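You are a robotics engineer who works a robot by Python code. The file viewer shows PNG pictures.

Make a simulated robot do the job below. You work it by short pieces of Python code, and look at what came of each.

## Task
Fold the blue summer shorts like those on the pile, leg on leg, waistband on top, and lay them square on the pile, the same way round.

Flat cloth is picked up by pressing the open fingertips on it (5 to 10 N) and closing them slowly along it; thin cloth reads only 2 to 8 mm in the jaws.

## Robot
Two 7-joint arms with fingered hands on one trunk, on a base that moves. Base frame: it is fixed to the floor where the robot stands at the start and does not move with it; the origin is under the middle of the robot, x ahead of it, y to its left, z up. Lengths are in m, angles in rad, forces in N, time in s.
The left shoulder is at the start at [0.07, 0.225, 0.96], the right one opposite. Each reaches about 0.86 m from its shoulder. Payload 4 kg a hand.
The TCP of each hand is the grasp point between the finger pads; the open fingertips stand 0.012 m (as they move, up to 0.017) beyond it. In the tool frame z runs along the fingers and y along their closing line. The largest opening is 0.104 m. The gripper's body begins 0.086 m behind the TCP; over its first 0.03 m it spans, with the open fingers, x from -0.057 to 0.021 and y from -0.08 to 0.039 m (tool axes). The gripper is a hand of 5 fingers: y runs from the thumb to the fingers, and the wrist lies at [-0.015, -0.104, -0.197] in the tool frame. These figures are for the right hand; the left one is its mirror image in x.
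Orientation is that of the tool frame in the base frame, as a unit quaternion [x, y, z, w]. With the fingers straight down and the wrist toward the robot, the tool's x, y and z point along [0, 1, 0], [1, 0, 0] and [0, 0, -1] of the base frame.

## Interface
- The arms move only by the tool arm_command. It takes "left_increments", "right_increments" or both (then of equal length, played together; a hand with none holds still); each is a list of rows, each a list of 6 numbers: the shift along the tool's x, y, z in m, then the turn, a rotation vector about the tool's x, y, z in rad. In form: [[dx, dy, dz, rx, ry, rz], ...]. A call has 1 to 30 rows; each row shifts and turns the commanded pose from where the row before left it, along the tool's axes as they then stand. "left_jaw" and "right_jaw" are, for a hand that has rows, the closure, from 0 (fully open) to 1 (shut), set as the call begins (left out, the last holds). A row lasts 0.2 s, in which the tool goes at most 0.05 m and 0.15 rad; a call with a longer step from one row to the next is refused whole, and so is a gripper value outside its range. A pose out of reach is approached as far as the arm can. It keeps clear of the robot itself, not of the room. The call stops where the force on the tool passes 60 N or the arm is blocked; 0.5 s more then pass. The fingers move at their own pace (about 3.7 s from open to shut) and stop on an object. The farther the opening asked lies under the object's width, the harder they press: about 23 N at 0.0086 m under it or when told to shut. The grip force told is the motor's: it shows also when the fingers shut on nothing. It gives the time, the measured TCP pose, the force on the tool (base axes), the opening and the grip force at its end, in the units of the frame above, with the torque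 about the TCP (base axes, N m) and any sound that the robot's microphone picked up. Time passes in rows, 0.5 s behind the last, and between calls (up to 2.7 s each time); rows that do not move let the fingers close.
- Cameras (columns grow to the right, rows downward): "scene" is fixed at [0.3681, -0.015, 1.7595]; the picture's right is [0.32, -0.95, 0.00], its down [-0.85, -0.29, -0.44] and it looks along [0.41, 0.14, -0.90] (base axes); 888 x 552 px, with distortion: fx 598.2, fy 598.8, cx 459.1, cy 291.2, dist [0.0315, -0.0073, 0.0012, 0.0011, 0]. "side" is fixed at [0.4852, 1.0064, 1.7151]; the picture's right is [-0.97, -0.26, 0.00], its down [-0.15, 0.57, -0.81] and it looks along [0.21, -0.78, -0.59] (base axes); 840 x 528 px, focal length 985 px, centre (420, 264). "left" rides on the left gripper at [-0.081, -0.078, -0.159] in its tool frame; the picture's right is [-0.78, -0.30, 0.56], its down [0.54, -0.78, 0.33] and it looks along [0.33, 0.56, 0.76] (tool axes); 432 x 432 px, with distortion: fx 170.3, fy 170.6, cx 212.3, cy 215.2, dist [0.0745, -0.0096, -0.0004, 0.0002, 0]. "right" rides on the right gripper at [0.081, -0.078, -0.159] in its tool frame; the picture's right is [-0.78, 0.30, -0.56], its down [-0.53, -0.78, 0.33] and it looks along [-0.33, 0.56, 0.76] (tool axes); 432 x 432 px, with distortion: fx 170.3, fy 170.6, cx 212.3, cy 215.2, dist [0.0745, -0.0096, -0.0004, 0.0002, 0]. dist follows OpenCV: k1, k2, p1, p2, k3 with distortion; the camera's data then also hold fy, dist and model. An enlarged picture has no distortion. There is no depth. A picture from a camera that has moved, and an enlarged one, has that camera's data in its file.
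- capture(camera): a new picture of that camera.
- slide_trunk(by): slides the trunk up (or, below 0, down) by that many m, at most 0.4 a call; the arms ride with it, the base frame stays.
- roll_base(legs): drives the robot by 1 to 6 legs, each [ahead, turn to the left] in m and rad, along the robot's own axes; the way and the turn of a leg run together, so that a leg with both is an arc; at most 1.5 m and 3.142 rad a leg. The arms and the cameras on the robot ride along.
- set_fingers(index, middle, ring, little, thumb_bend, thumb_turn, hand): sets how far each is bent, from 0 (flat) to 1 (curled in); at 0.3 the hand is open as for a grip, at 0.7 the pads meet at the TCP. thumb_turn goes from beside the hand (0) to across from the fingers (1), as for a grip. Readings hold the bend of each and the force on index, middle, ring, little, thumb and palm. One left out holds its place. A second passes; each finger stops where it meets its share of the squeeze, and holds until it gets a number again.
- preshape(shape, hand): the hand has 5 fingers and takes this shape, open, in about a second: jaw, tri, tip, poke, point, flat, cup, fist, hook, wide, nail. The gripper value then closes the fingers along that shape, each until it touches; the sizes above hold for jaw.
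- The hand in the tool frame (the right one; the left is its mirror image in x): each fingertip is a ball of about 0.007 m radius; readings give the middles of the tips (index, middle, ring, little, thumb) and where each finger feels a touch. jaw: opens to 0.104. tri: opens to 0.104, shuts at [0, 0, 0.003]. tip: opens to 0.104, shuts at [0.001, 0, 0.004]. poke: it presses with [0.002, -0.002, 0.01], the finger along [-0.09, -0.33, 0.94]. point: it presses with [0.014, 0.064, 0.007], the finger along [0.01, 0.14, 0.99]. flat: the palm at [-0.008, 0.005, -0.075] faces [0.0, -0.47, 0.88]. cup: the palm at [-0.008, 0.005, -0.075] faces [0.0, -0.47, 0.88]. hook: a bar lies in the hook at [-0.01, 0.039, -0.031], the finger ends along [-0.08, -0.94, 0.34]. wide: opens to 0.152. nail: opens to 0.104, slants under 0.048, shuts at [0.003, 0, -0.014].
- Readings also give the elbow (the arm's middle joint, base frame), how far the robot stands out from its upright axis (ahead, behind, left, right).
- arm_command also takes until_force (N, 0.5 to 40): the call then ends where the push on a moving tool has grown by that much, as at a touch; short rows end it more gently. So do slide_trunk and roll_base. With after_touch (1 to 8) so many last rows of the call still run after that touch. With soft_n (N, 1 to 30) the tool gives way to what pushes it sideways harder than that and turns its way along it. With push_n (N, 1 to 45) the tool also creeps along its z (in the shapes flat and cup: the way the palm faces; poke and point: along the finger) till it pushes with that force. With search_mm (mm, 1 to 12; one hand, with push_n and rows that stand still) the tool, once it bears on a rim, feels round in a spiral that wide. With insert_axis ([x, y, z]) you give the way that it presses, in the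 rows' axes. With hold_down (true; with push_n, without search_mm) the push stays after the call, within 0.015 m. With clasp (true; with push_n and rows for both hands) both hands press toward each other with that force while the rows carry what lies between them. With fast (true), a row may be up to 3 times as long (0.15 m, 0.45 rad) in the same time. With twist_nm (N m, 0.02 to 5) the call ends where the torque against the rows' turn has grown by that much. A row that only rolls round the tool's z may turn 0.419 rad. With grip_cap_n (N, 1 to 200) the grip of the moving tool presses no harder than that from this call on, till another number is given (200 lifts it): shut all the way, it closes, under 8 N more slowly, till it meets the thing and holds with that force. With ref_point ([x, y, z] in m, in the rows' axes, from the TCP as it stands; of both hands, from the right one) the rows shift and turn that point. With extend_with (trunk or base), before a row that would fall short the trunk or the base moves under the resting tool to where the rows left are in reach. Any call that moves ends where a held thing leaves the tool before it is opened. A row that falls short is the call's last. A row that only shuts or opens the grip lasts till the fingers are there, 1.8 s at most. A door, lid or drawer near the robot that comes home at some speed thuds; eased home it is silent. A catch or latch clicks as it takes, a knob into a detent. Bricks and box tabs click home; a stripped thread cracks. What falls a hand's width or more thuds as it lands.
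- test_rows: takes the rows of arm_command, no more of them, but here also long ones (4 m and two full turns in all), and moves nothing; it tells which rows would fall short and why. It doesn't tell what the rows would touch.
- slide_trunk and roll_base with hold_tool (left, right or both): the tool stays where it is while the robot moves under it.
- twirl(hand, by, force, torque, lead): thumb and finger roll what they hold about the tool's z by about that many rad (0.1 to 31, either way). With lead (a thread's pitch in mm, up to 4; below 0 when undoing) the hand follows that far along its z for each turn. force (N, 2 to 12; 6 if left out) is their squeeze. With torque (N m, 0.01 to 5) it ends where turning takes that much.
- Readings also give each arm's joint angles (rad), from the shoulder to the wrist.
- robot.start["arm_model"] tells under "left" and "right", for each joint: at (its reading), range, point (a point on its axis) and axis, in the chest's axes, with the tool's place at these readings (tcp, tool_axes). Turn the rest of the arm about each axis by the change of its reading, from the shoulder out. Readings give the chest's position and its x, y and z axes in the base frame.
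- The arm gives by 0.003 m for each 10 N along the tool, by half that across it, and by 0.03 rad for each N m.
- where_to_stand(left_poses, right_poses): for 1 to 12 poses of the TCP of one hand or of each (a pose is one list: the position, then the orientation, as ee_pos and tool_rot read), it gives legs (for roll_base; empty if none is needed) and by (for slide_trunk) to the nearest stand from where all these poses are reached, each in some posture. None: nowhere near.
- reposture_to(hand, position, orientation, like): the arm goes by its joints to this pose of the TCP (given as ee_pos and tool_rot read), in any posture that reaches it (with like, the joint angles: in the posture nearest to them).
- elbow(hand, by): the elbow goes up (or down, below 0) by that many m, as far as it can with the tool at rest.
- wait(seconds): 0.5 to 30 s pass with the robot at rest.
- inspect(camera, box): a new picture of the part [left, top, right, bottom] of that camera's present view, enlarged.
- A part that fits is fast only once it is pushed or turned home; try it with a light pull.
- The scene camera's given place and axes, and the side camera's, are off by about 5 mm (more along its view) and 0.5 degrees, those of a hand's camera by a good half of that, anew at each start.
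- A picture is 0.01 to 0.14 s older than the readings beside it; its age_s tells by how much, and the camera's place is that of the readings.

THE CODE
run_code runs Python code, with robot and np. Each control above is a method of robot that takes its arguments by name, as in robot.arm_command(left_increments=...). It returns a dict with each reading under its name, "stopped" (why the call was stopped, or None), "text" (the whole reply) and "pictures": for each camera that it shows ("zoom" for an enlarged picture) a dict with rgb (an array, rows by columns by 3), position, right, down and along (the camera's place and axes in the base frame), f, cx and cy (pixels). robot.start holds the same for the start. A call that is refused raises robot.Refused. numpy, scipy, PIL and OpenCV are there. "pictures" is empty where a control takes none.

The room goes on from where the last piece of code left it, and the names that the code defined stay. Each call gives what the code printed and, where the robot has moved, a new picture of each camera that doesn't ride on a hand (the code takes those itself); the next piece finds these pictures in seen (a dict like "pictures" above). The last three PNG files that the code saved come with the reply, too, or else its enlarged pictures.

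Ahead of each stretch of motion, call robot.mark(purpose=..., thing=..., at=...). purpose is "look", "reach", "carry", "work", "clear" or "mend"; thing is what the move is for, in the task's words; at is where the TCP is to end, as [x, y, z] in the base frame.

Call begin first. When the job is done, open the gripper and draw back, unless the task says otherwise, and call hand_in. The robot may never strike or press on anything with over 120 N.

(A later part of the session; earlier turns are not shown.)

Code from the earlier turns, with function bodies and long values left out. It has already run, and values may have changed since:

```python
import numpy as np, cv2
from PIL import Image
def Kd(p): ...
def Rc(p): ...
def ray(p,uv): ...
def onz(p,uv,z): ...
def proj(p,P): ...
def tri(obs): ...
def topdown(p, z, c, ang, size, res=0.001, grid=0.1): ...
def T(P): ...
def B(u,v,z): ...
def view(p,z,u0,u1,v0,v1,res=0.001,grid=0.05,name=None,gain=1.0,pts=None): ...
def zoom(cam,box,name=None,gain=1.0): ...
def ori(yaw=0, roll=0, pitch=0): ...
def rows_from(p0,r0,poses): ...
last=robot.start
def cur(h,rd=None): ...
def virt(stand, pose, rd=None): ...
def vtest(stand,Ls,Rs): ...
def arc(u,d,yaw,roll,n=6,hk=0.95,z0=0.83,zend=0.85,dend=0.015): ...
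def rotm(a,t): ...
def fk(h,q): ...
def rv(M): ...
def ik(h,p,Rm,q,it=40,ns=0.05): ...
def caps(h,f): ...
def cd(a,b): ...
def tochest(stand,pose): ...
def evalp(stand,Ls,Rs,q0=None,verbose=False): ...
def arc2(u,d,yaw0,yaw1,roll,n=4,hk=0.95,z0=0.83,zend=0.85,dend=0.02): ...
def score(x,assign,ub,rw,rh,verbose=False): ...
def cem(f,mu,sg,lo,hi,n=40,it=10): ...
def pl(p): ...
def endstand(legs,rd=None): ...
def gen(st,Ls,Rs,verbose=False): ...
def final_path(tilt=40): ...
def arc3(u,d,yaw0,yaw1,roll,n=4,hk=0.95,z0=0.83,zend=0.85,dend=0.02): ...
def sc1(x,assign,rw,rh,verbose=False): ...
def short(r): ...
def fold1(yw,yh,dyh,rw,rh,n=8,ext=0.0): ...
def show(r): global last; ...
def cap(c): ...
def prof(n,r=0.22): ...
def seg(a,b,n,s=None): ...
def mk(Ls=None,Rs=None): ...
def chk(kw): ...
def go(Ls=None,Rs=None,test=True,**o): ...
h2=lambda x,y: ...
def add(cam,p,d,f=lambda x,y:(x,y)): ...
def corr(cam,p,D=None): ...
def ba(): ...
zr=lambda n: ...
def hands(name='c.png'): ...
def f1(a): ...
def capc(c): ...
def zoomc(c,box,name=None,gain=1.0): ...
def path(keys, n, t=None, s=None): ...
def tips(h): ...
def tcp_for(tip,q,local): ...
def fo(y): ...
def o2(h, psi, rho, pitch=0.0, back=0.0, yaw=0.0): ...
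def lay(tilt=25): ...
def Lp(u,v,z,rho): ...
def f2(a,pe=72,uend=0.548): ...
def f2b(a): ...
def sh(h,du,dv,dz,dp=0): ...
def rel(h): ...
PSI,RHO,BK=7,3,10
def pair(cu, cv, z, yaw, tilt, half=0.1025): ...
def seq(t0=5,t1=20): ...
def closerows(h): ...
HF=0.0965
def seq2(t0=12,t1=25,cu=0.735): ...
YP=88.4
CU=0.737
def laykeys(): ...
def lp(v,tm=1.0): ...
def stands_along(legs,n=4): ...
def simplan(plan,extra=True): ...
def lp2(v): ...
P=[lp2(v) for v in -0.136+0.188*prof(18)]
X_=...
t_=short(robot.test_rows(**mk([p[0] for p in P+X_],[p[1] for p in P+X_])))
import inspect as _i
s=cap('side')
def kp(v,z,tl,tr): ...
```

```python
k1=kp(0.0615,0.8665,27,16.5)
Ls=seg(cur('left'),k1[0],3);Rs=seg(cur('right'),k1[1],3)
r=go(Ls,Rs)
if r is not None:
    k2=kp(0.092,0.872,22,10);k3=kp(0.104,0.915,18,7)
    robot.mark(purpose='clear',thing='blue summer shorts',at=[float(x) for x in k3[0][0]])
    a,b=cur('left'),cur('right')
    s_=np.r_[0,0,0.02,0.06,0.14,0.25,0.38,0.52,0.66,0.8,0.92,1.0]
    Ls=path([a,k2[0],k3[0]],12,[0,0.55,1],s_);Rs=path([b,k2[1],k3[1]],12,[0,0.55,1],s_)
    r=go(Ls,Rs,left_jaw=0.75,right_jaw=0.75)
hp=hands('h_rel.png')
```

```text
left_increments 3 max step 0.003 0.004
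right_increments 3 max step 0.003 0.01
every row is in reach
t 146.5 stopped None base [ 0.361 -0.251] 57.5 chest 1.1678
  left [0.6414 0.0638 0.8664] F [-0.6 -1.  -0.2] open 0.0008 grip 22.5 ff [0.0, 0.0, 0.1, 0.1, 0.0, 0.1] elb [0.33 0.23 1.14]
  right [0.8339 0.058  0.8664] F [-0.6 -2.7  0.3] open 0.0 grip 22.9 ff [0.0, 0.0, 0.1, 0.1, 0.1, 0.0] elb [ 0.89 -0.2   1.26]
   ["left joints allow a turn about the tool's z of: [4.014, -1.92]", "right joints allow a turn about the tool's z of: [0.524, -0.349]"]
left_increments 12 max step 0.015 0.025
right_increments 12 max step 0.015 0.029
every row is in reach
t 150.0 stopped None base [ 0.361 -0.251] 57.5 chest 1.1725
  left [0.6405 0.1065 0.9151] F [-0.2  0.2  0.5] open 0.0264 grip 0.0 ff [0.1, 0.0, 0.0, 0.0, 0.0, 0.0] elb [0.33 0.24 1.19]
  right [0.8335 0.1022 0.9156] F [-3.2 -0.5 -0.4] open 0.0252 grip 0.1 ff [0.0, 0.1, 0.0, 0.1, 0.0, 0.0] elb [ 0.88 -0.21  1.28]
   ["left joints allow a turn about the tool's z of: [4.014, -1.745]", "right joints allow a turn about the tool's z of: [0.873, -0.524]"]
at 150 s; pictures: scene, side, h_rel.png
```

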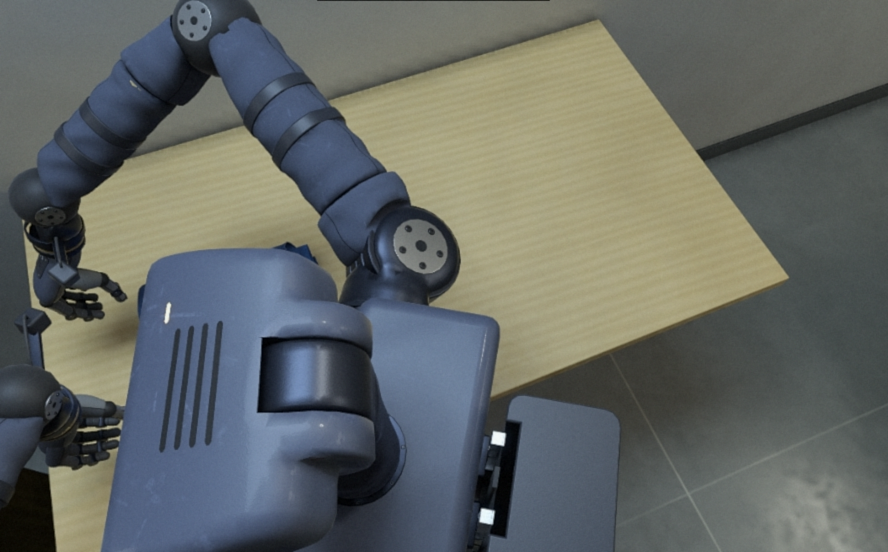

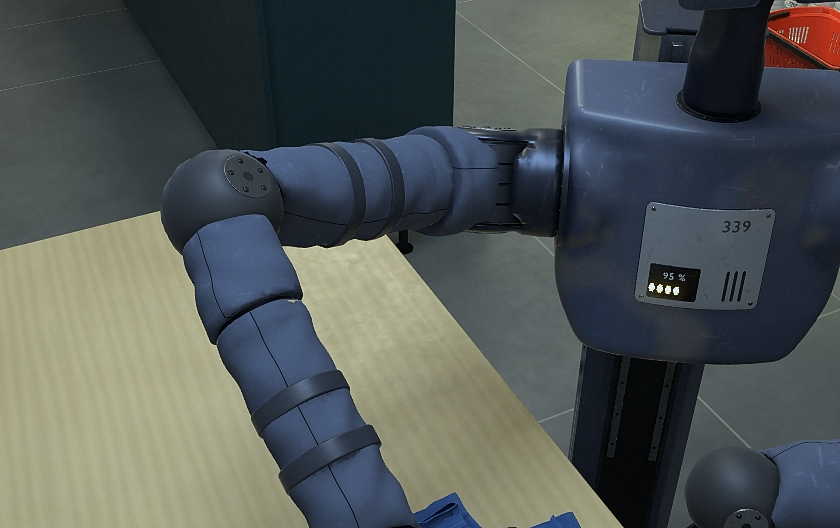

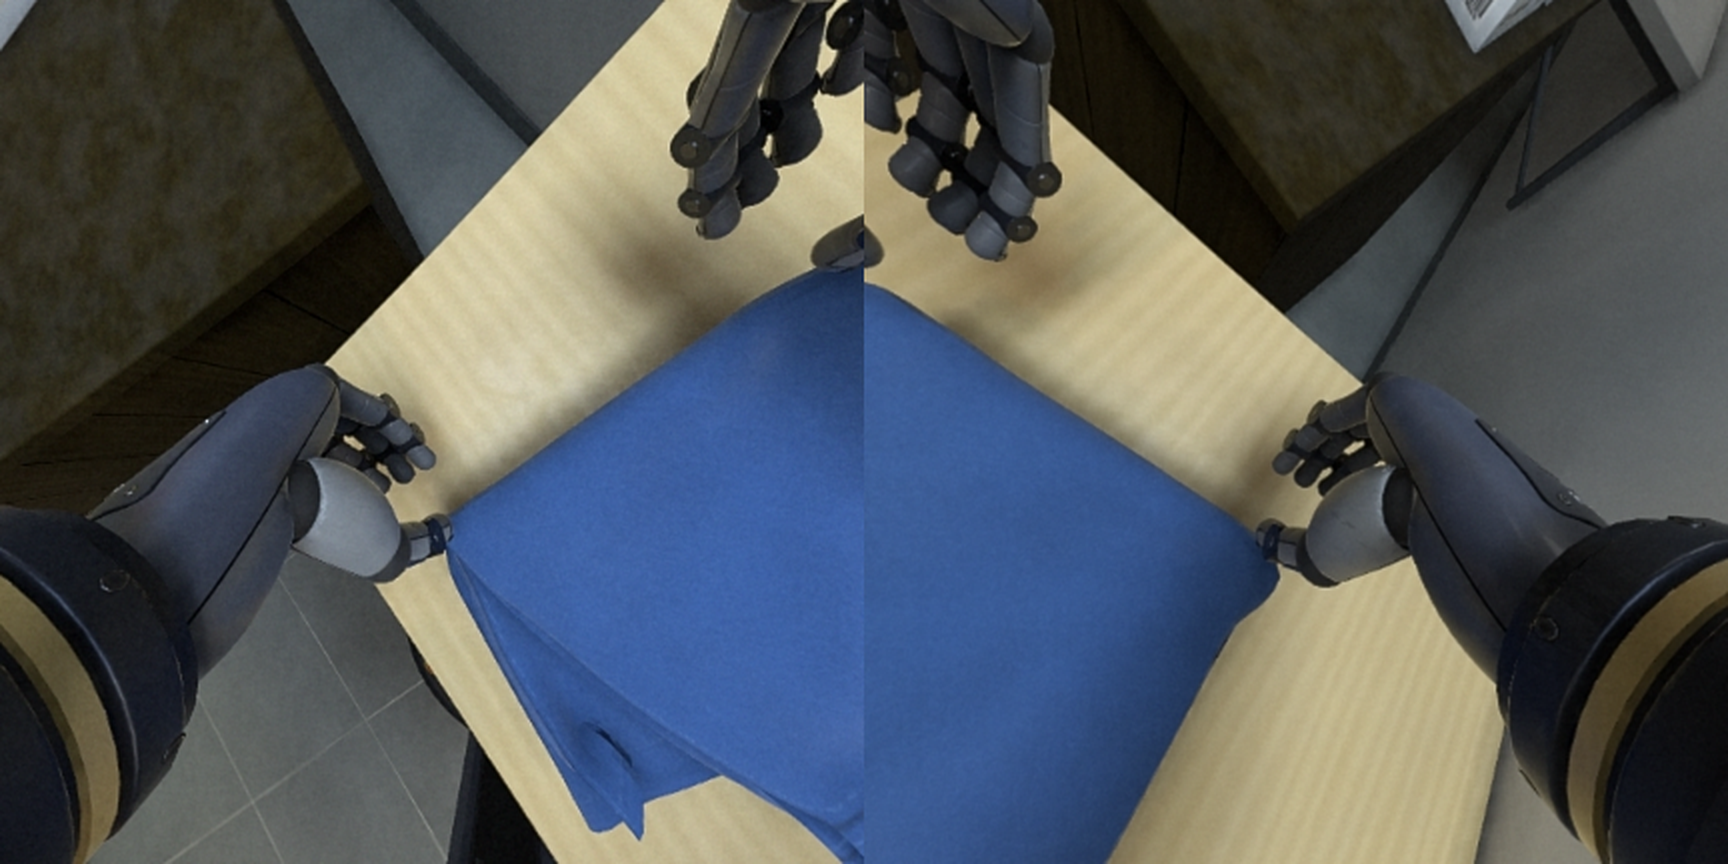

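```python
pl=corr('left',hp[0]);pr=corr('right',hp[1])
ref=[(0.878,0.064),(0.604,0.073),(0.871,-0.20),(0.68,-0.193)]
a=view(pl,0.86,0.5,0.95,-0.3,0.15,0.0006,pts=ref);b=view(pr,0.86,0.5,0.95,-0.3,0.15,0.0006,pts=ref)
Image.fromarray(np.hstack([a,b])).save('td.png')
print(last['stands out'],last['trunk travel left (down, up)'])
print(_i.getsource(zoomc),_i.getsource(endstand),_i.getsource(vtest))
zoom('side',[380,440,620,528],'zs.png')
```

```text
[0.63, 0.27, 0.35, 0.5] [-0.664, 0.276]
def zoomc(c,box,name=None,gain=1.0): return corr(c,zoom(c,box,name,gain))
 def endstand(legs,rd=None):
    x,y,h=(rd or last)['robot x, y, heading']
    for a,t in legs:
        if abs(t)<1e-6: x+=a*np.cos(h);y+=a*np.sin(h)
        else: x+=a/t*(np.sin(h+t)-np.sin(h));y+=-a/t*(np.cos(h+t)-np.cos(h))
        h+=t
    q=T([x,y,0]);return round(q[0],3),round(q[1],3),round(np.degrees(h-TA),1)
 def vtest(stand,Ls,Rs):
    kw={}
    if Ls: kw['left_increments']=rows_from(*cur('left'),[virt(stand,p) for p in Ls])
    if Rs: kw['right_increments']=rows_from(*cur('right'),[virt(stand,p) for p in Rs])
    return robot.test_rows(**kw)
at 150 s; pictures: td.png, zs.png
```

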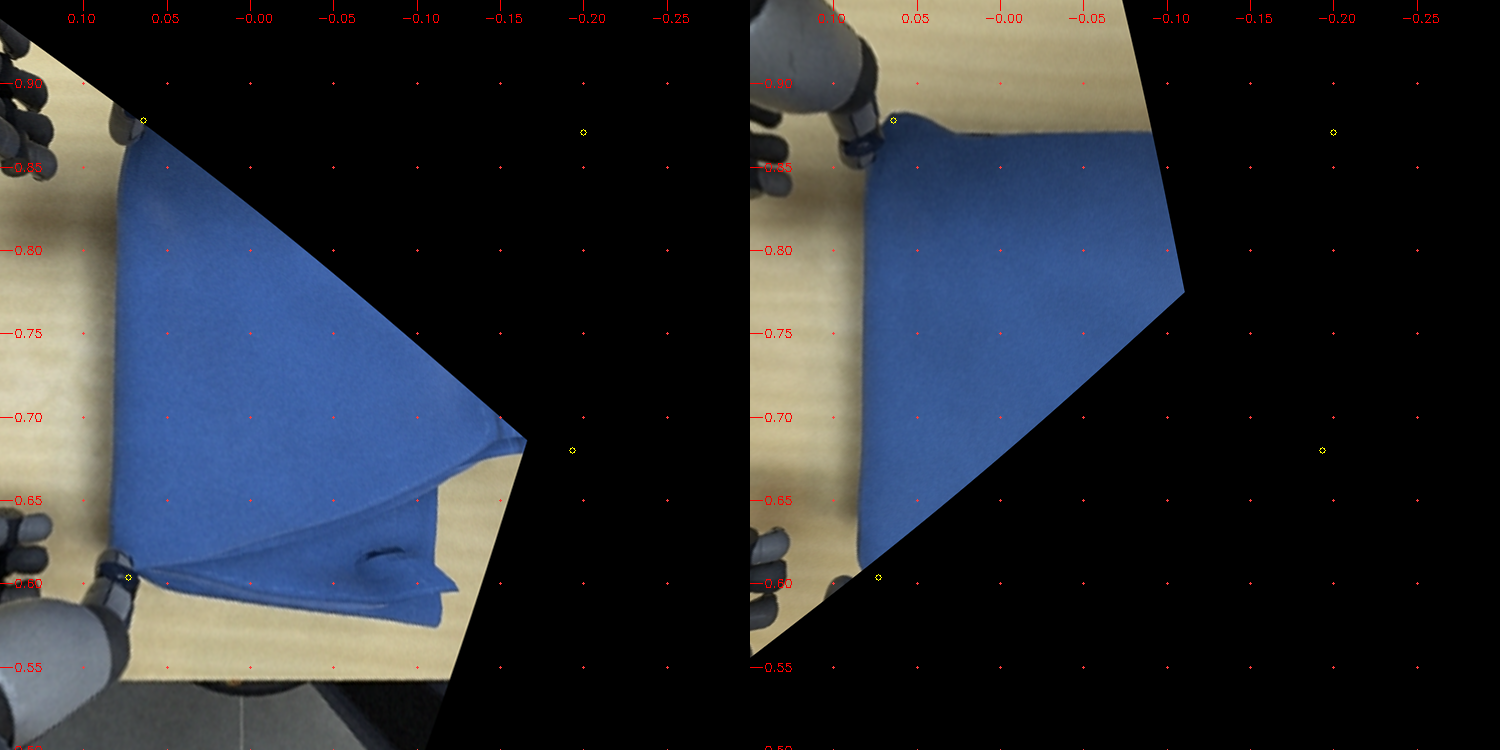

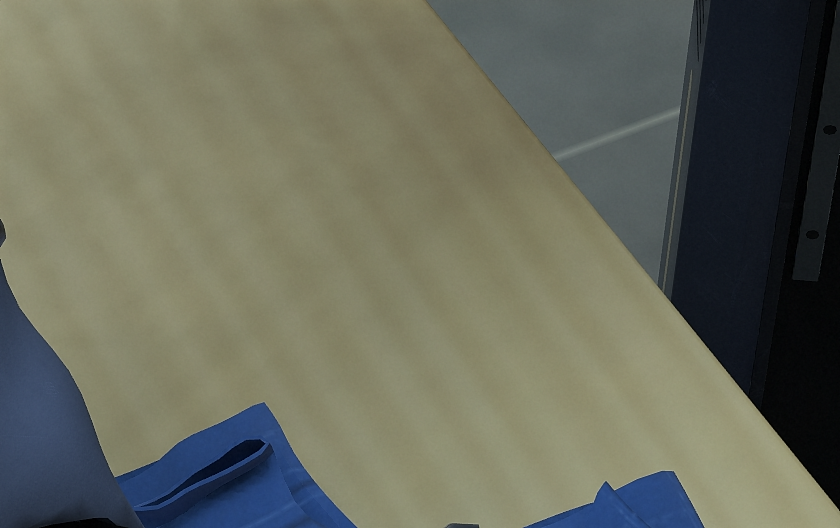

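```python
legs=[[-0.26,0.0]]
print(endstand(legs))
k4=kp(0.095,0.985,10,2)
robot.mark(purpose='clear',thing='blue summer shorts',at=[float(x) for x in k4[0][0]+B(-0.26*np.cos(np.radians(57.5)),-0.26*np.sin(np.radians(57.5)),0)])
r=go(seg(cur('left'),k4[0],5),seg(cur('right'),k4[1],5),left_jaw=0.4,right_jaw=0.4)
if r is not None:
    hp0=hands('h_up.png')
    show(robot.roll_base(legs=legs))
    hp=hands('h_back.png')
```

```text
(np.float64(0.221), np.float64(-0.47), np.float64(57.5))
left_increments 5 max step 0.017 0.032
right_increments 5 max step 0.017 0.02
every row is in reach
t 151.5 stopped None base [ 0.361 -0.251] 57.5 chest 1.1677
  left [0.6406 0.0977 0.985 ] F [-0.3  0.8 -1.6] open 0.0612 grip 0.1 ff [0.0, 0.0, 0.0, 0.1, 0.0, 0.1] elb [0.34 0.22 1.24]
  right [0.8336 0.092  0.9849] F [-1.4  0.3 -0.6] open 0.0624 grip 0.0 ff [0.0, 0.0, 0.0, 0.0, 0.0, 0.1] elb [ 0.88 -0.26  1.31]
   ["left joints allow a turn about the tool's z of: [4.363, -1.745]", "right joints allow a turn about the tool's z of: [1.396, -1.047]"]
t 153.7 stopped None base [ 0.22  -0.473] 58.1 chest 1.1678
  left [ 0.5004 -0.1228  0.9854] F [-0.2 -0.5 -0.6] open 0.0612 grip 0.0 ff [0.0, 0.0, 0.0, 0.1, 0.0, 0.0] elb [0.2  0.   1.24]
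  right [ 0.6932 -0.1284  0.9853] F [-1.1  0.4 -0.9] open 0.0626 grip 0.1 ff [0.1, 0.1, 0.1, 0.0, 0.0, 0.0] elb [ 0.74 -0.48  1.31]
at 154 s; pictures: scene, side, h_up.png, h_back.png
```

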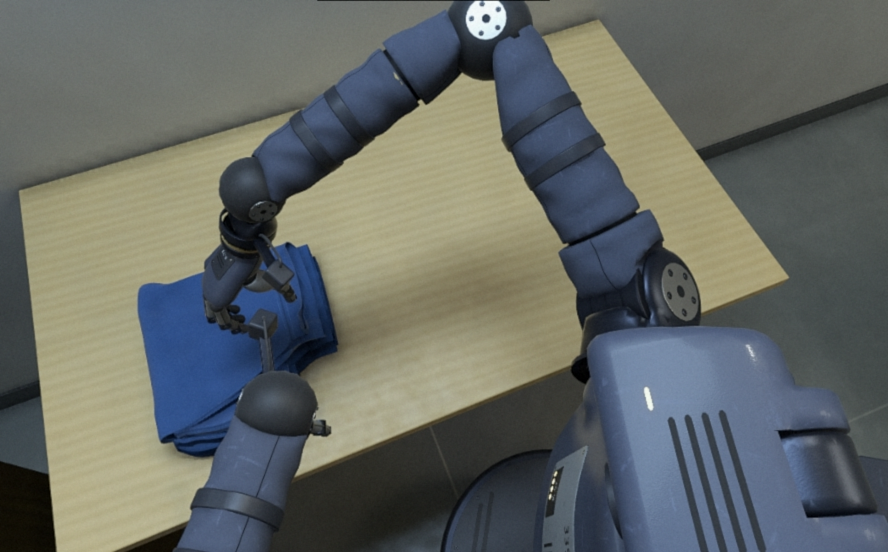

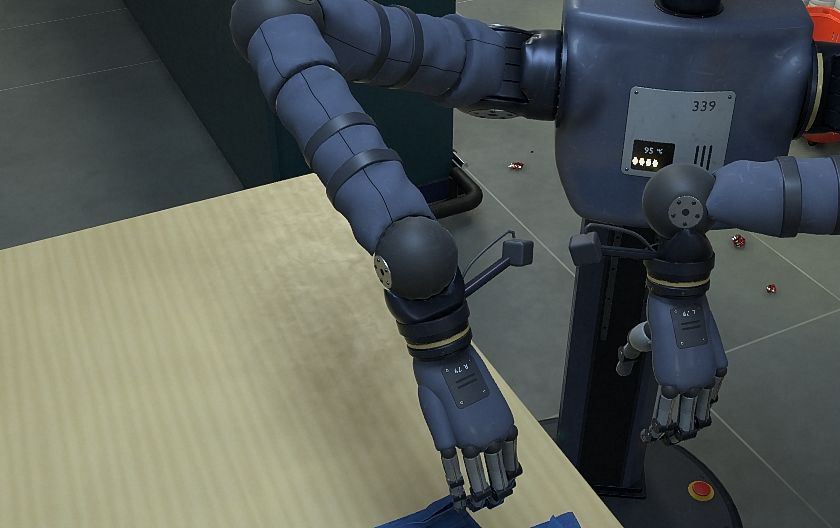

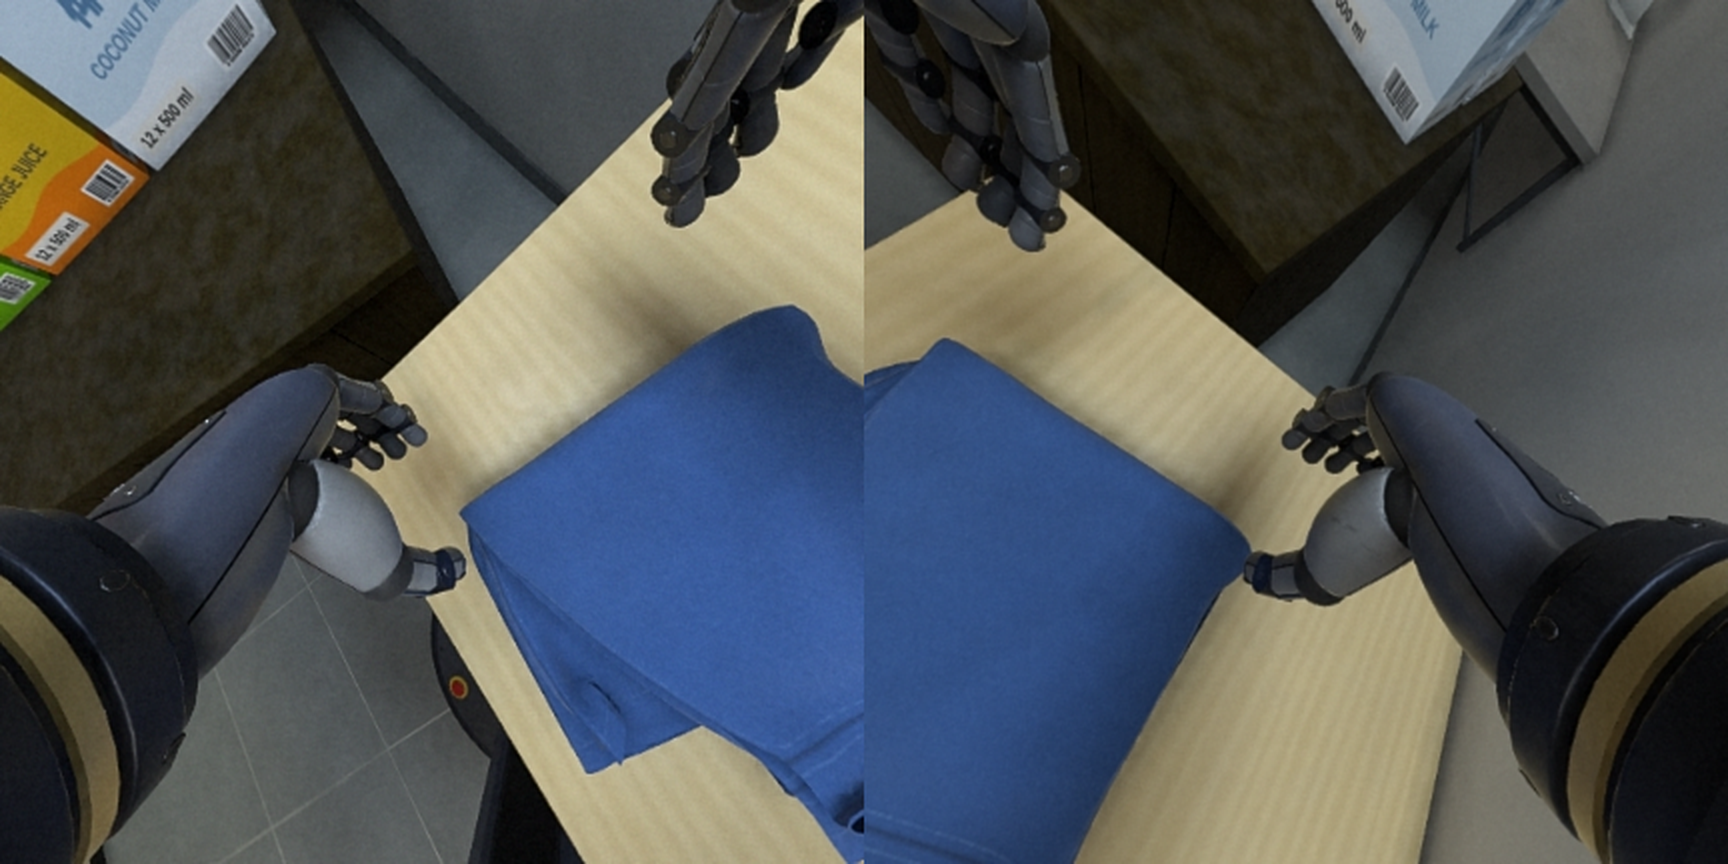

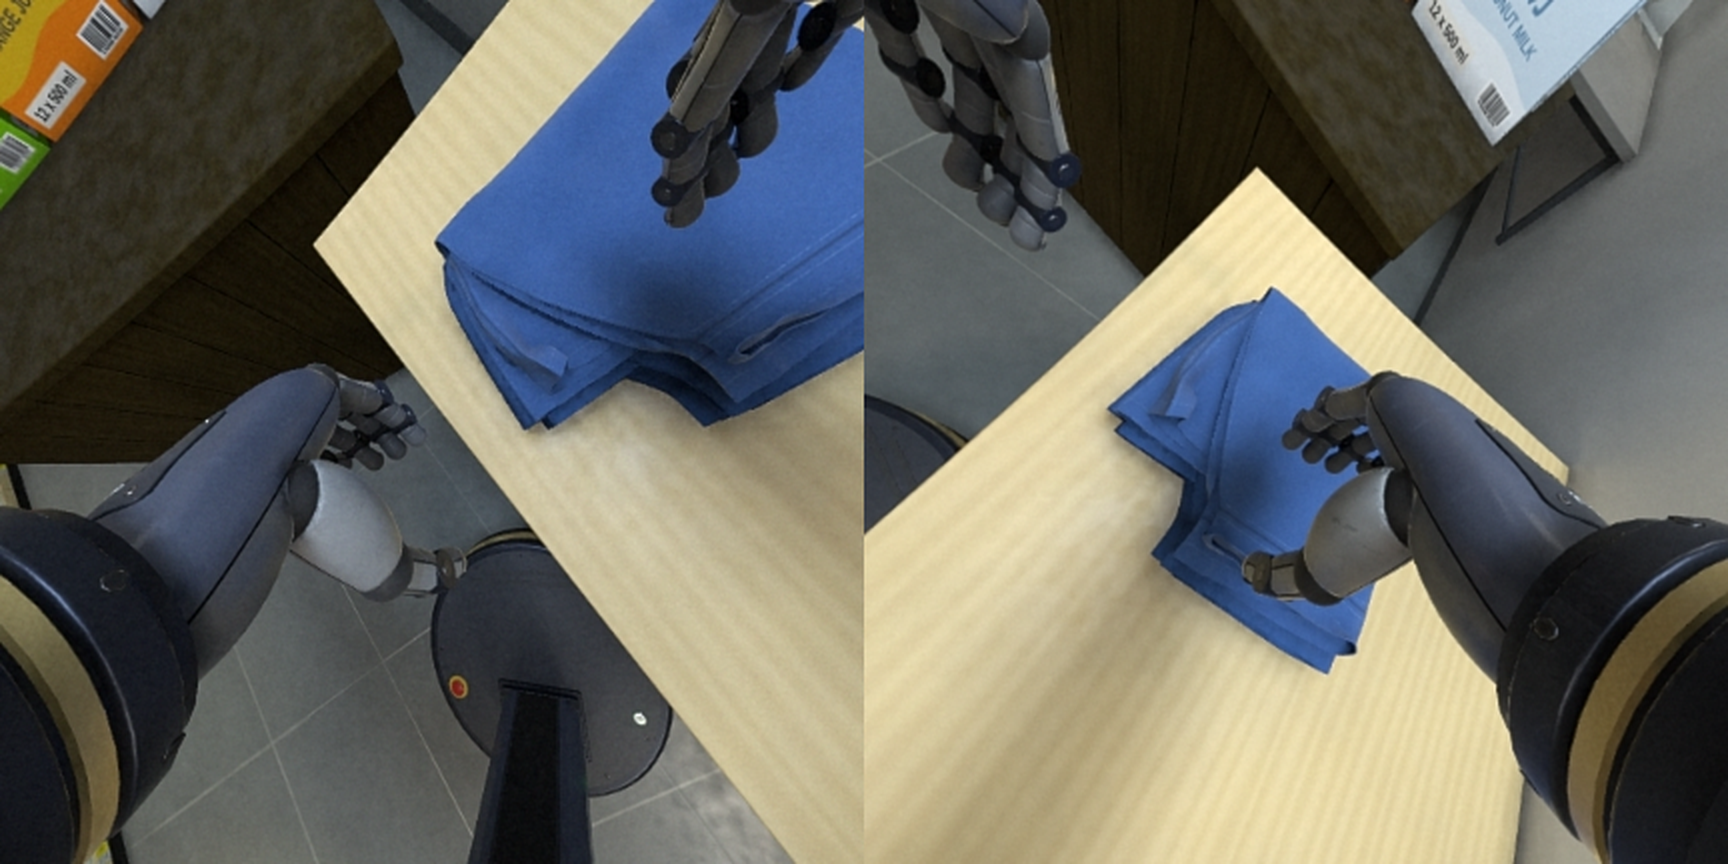

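```python
zl=zoomc('left',[205,100,432,235],'zl.png',1.3)
zr_=zoomc('right',[110,135,270,345],'zr.png',1.3)
zs=zoomc('scene',[110,220,370,480],'zs.png',1.8)
```

```text
at 154 s; pictures: zl.png, zr.png, zs.png
```

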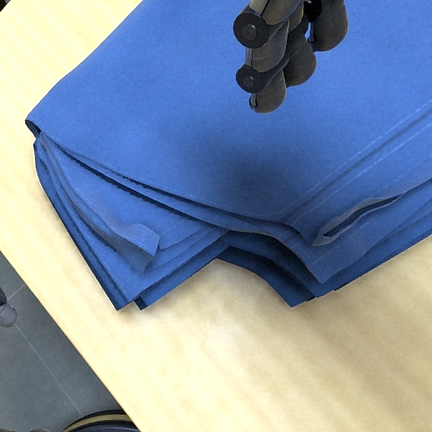

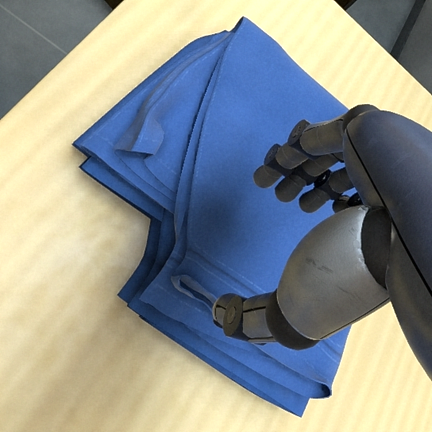

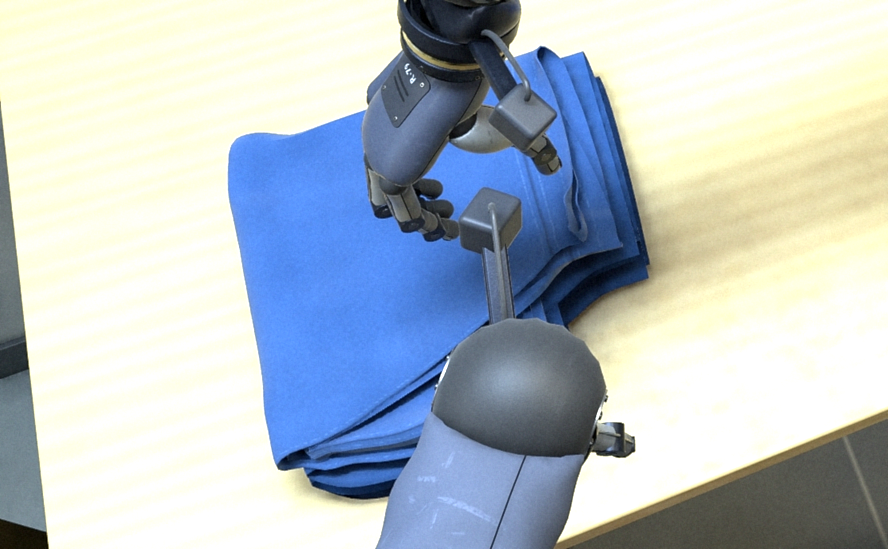

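```python
z1=zoomc('left',[335,120,432,215],None,1.0)
z2=zoomc('right',[150,240,260,345],None,1.0)
z3=zoomc('left',[225,135,305,220],None,1.0)
z4=zoomc('right',[115,150,190,230],None,1.0)
def up(p,g=1.4,s=2): return cv2.resize(np.clip(p['rgb']*g,0,255).astype(np.uint8),None,fx=s,fy=s,interpolation=cv2.INTER_CUBIC)
Image.fromarray(np.hstack([up(z1),up(z2)])).save('w.png')
Image.fromarray(np.hstack([up(z3),up(z4)])).save('hm.png')
z5=zoomc('scene',[240,225,360,385],'zs.png',2.0)
print(z1['rgb'].shape,z5['rgb'].shape)
```

```text
(432, 432, 3) (549, 888, 3)
at 154 s; pictures: w.png, hm.png, zs.png
```

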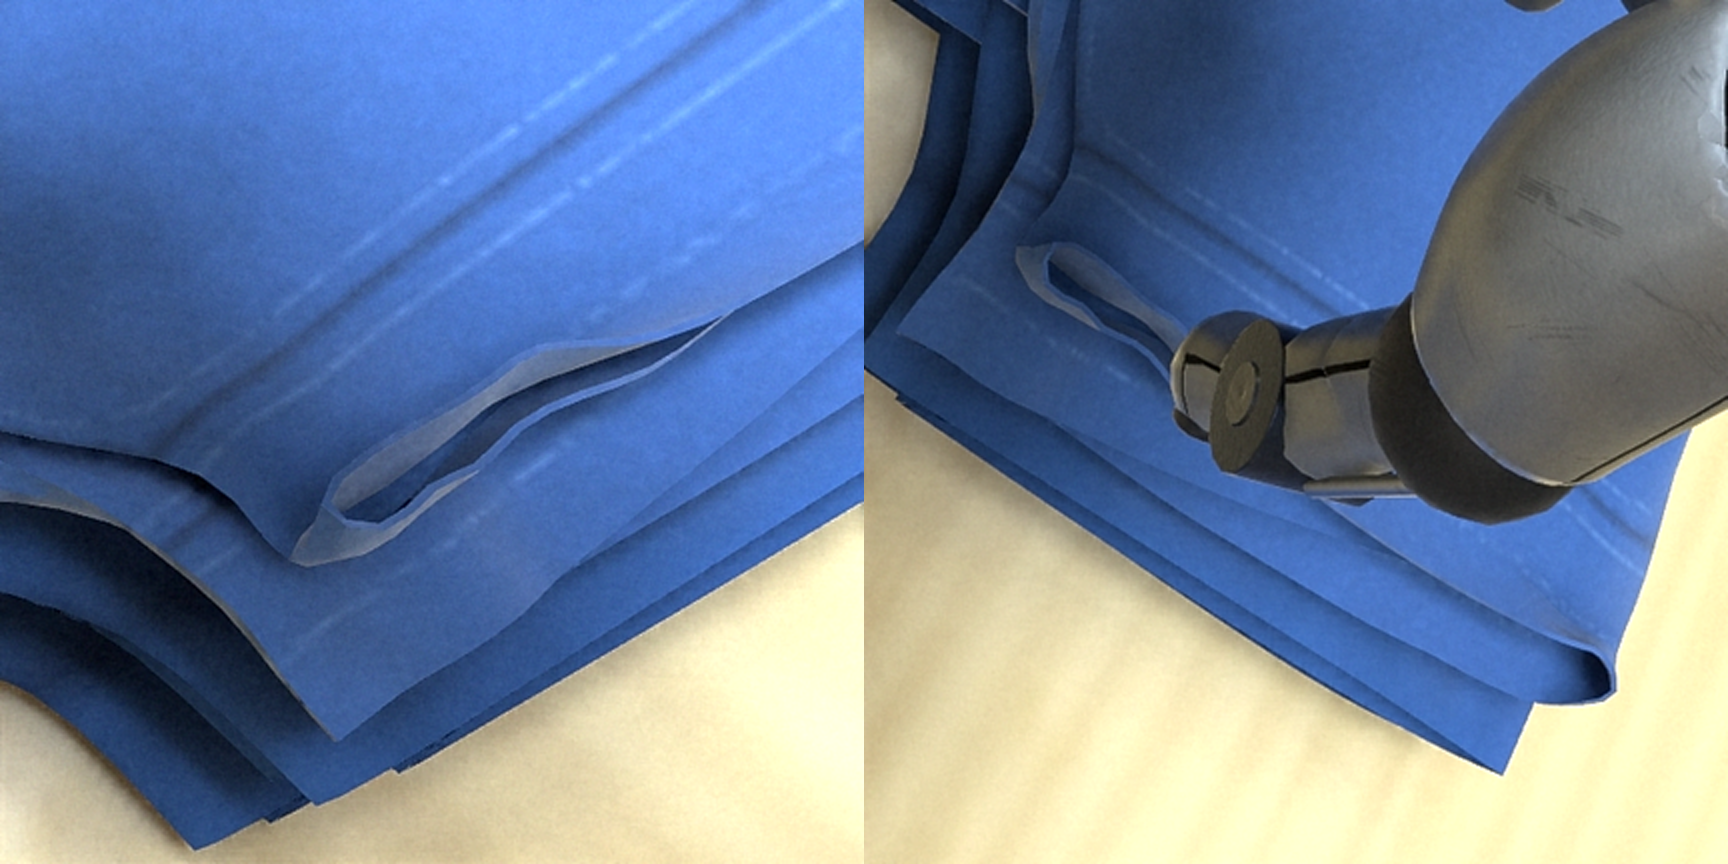

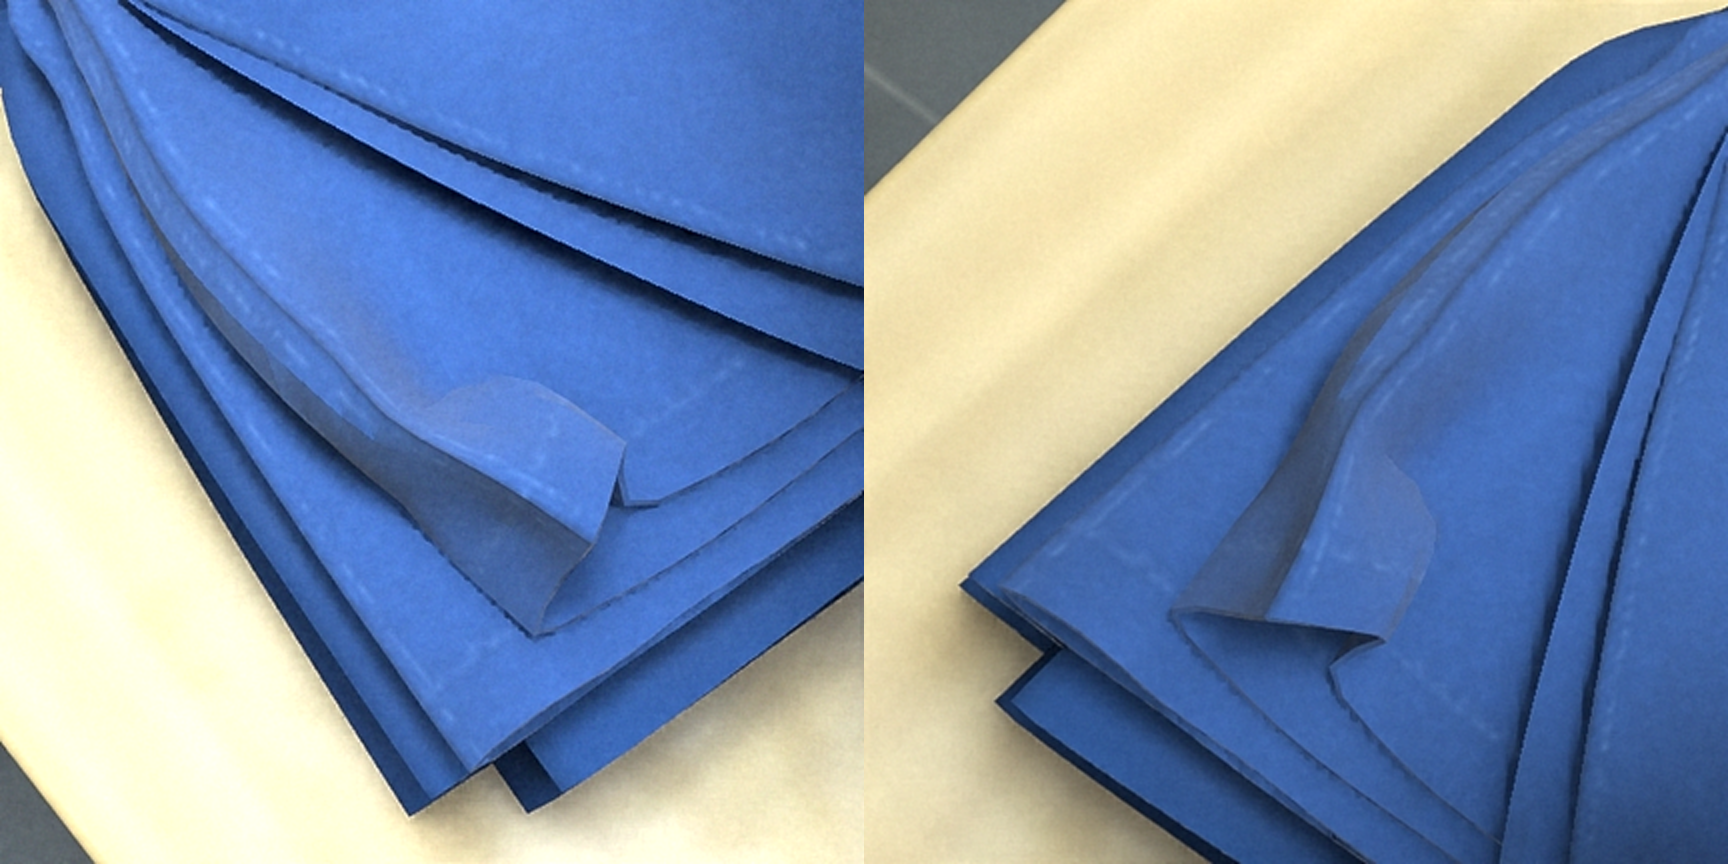

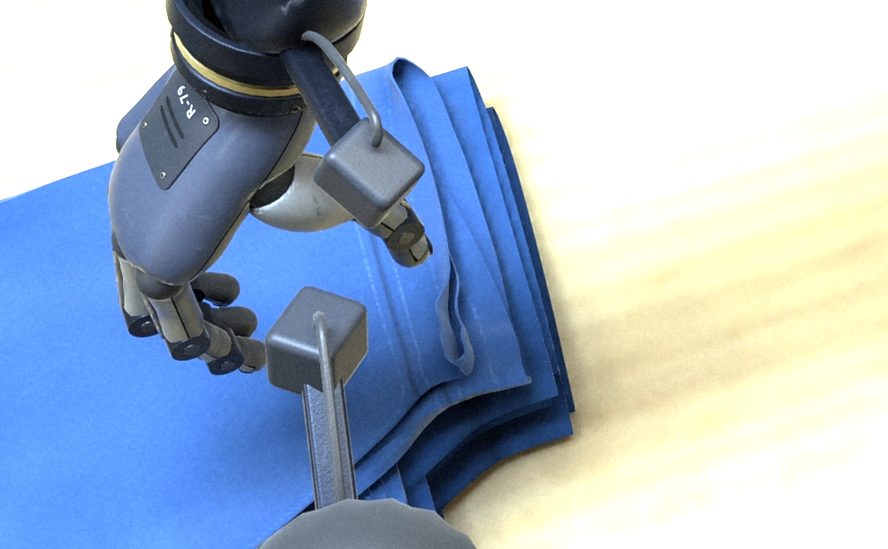

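```python
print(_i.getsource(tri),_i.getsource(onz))
def t2(a,pa,b,pb,extra=None):
    L=[(a,(pa[0]/2,pa[1]/2)),(b,((pb[0]-864)/2,pb[1]/2))]
    if extra: L.append(extra)
    return tri(L)
for nm,args in dict(
 wtip=(z1,(335,495),z2,(1050,250),(z5,(458,362))),
 wbase=(z1,(295,560),z2,(1017,250),None),
 w2=(z1,(335,740),z2,(897,335),(z5,(531,383))),
 wseam=(z1,(160,455),z2,(1075,145),None),
 htip=(z3,(590,543),z4,(1272,620),None),
 hpk=(z3,(625,445),z4,(1382,642),None),
 hout=(z3,(537,635),z4,(1175,612),None),
 hin=(z3,(627,503),z4,(1330,670),None),
 hlow=(z3,(475,767),z4,(1000,593),None),
 hpile=(z3,(412,813),z4,(960,585),None),
 ).items():
    r=t2(*args);print(nm,r if not isinstance(r,tuple) else (T(r[0]).round(3),r[1:]))
```

```text
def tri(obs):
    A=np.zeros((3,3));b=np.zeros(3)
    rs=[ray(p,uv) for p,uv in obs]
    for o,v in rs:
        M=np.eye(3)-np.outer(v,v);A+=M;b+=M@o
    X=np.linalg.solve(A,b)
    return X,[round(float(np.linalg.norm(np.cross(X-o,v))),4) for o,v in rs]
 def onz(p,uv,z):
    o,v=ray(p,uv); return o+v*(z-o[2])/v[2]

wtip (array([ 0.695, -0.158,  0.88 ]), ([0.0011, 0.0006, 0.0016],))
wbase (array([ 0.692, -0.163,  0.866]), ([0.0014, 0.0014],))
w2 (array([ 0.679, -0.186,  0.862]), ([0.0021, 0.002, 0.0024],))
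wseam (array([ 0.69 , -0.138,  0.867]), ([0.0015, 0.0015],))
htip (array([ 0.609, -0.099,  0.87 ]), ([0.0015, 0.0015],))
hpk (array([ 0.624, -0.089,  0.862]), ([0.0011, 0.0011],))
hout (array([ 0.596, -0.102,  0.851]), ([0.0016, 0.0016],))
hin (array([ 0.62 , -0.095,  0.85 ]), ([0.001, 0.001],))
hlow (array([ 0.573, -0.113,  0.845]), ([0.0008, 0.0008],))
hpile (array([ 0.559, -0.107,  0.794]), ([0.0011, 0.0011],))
at 154 s; pictures: none, as the robot has not moved
```

```python
print(T(z1['position']).round(3),T(z2['position']).round(3))
l0=corr('left',hp0[0]);r0=corr('right',hp0[1])
Image.fromarray(cv2.resize(np.clip(l0['rgb'][320:432,260:432]*1.4,0,255).astype(np.uint8),None,fx=8,fy=8,interpolation=cv2.INTER_CUBIC)).save('l0.png')
z6=zoomc('scene',[280,300,345,365],'zs.png',2.2)
z7=zoomc('side',[480,480,600,528],'zd.png',2.0)
for h in ('left','right'): print(tips(h).round(3))
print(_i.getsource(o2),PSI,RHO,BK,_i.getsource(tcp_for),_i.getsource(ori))
```

```text
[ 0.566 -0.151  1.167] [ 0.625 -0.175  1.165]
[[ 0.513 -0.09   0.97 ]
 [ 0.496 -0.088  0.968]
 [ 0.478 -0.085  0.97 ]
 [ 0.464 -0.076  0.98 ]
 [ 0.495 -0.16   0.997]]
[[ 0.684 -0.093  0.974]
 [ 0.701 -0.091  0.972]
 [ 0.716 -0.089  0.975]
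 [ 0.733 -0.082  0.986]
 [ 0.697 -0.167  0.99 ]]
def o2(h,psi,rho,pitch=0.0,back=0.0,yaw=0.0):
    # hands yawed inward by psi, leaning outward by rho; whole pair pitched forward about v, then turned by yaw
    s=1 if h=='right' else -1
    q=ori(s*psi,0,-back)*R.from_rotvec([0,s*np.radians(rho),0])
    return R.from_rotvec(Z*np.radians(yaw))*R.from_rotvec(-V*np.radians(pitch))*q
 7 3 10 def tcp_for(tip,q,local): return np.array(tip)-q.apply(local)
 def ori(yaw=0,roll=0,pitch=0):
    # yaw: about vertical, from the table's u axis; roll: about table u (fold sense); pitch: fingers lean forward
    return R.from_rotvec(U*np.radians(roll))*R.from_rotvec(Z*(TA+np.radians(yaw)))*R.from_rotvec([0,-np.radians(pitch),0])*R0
at 154 s; pictures: l0.png, zs.png, zd.png
```

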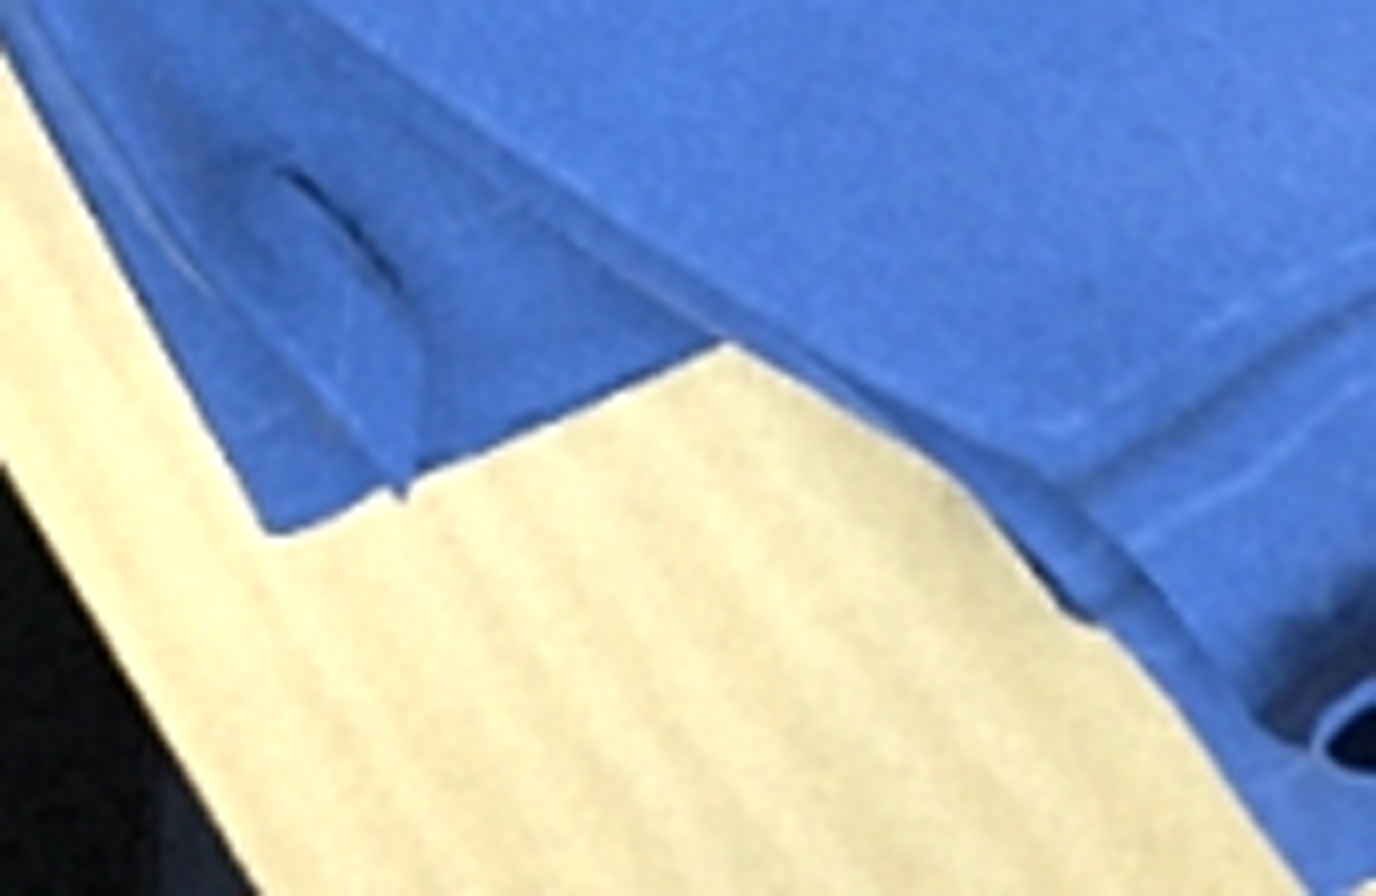

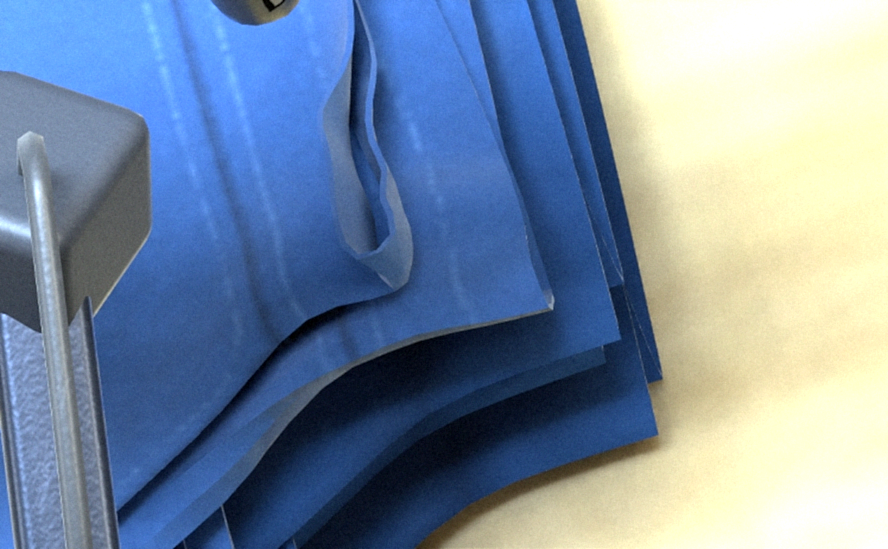

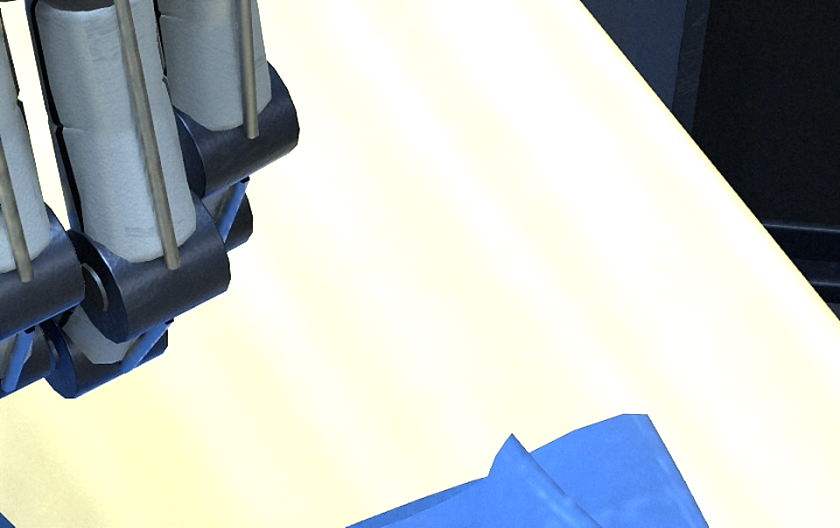

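```python
f0=lambda x,y:(l0,(260+(x+0.5)/8-0.5,320+(y+0.5)/8-0.5))
hl=lambda p,x,y:(p,(x/2,y/2)); hr=lambda p,x,y:(p,((x-864)/2,y/2))
for nm,o in dict(
 htip=[hl(z3,590,543),hr(z4,1272,620),f0(403,497),(z7,(512,434))],
 hlow=[hl(z3,475,767),hr(z4,1000,593),f0(275,533),(z7,(647,415))],
 hpk=[hl(z3,625,445),hr(z4,1382,642),f0(425,345)],
 wseam=[hl(z1,160,455),hr(z2,1075,145),f0(1070,490),(z6,(283,345))],
 wtip=[hl(z1,335,495),hr(z2,1050,250),f0(1315,745),(z6,(362,258))],
 wbase=[hl(z1,295,560),hr(z2,1017,250),(z6,(395,290))],
 w2=[hl(z1,335,740),hr(z2,897,335),(z6,(551,308))],
 p1=[hl(z1,315,803),(z6,(619,343))],
 st=[hl(z1,585,183),(z6,(232,70))],
 ).items():
    r=tri(o);print(nm,T(r[0]).round(3),r[1])
# seam line of the top waistband from two views
def plane(p,a,b):
    o,d1=ray(p,a);_,d2=ray(p,b);n=np.cross(d1,d2);return o,n/np.linalg.norm(n)
o,n=plane(z6,(175,0),(255,280))
for px in ((300,335),(450,220),(600,112),(740,10)):
    oo,d=ray(z1,(px[0]/2,px[1]/2));t=(o-oo)@n/(d@n);print(T(oo+t*d).round(3))
o,n=plane(z6,(398,95),(460,290))
for px in ((320,632),(450,545),(545,458)):
    oo,d=ray(z1,(px[0]/2,px[1]/2));t=(o-oo)@n/(d@n);print('2nd',T(oo+t*d).round(3))
```

```text
htip [ 0.608 -0.102  0.883] [0.0016, 0.0025, 0.0007, 0.0008]
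hlow [ 0.573 -0.115  0.856] [0.0008, 0.0019, 0.001, 0.0017]
hpk [ 0.623 -0.092  0.874] [0.0014, 0.0018, 0.0005]
wseam [ 0.688 -0.138  0.871] [0.0021, 0.0015, 0.0005, 0.0025]
wtip [ 0.692 -0.158  0.886] [0.0012, 0.0017, 0.0001, 0.0025]
wbase [ 0.689 -0.161  0.875] [0.0025, 0.0018, 0.0029]
w2 [ 0.679 -0.186  0.864] [0.0022, 0.0021, 0.0025]
p1 [ 0.67  -0.194  0.858] [0.0011, 0.0011]
st [ 0.724 -0.146  0.912] [0.0002, 0.0002]
[ 0.689 -0.14   0.917]
[ 0.712 -0.14   0.912]
[ 0.729 -0.14   0.915]
[ 0.745 -0.141  0.916]
2nd [ 0.674 -0.172  0.898]
2nd [ 0.69  -0.172  0.9  ]
2nd [ 0.711 -0.171  0.888]
at 154 s; pictures: none, as the robot has not moved
```

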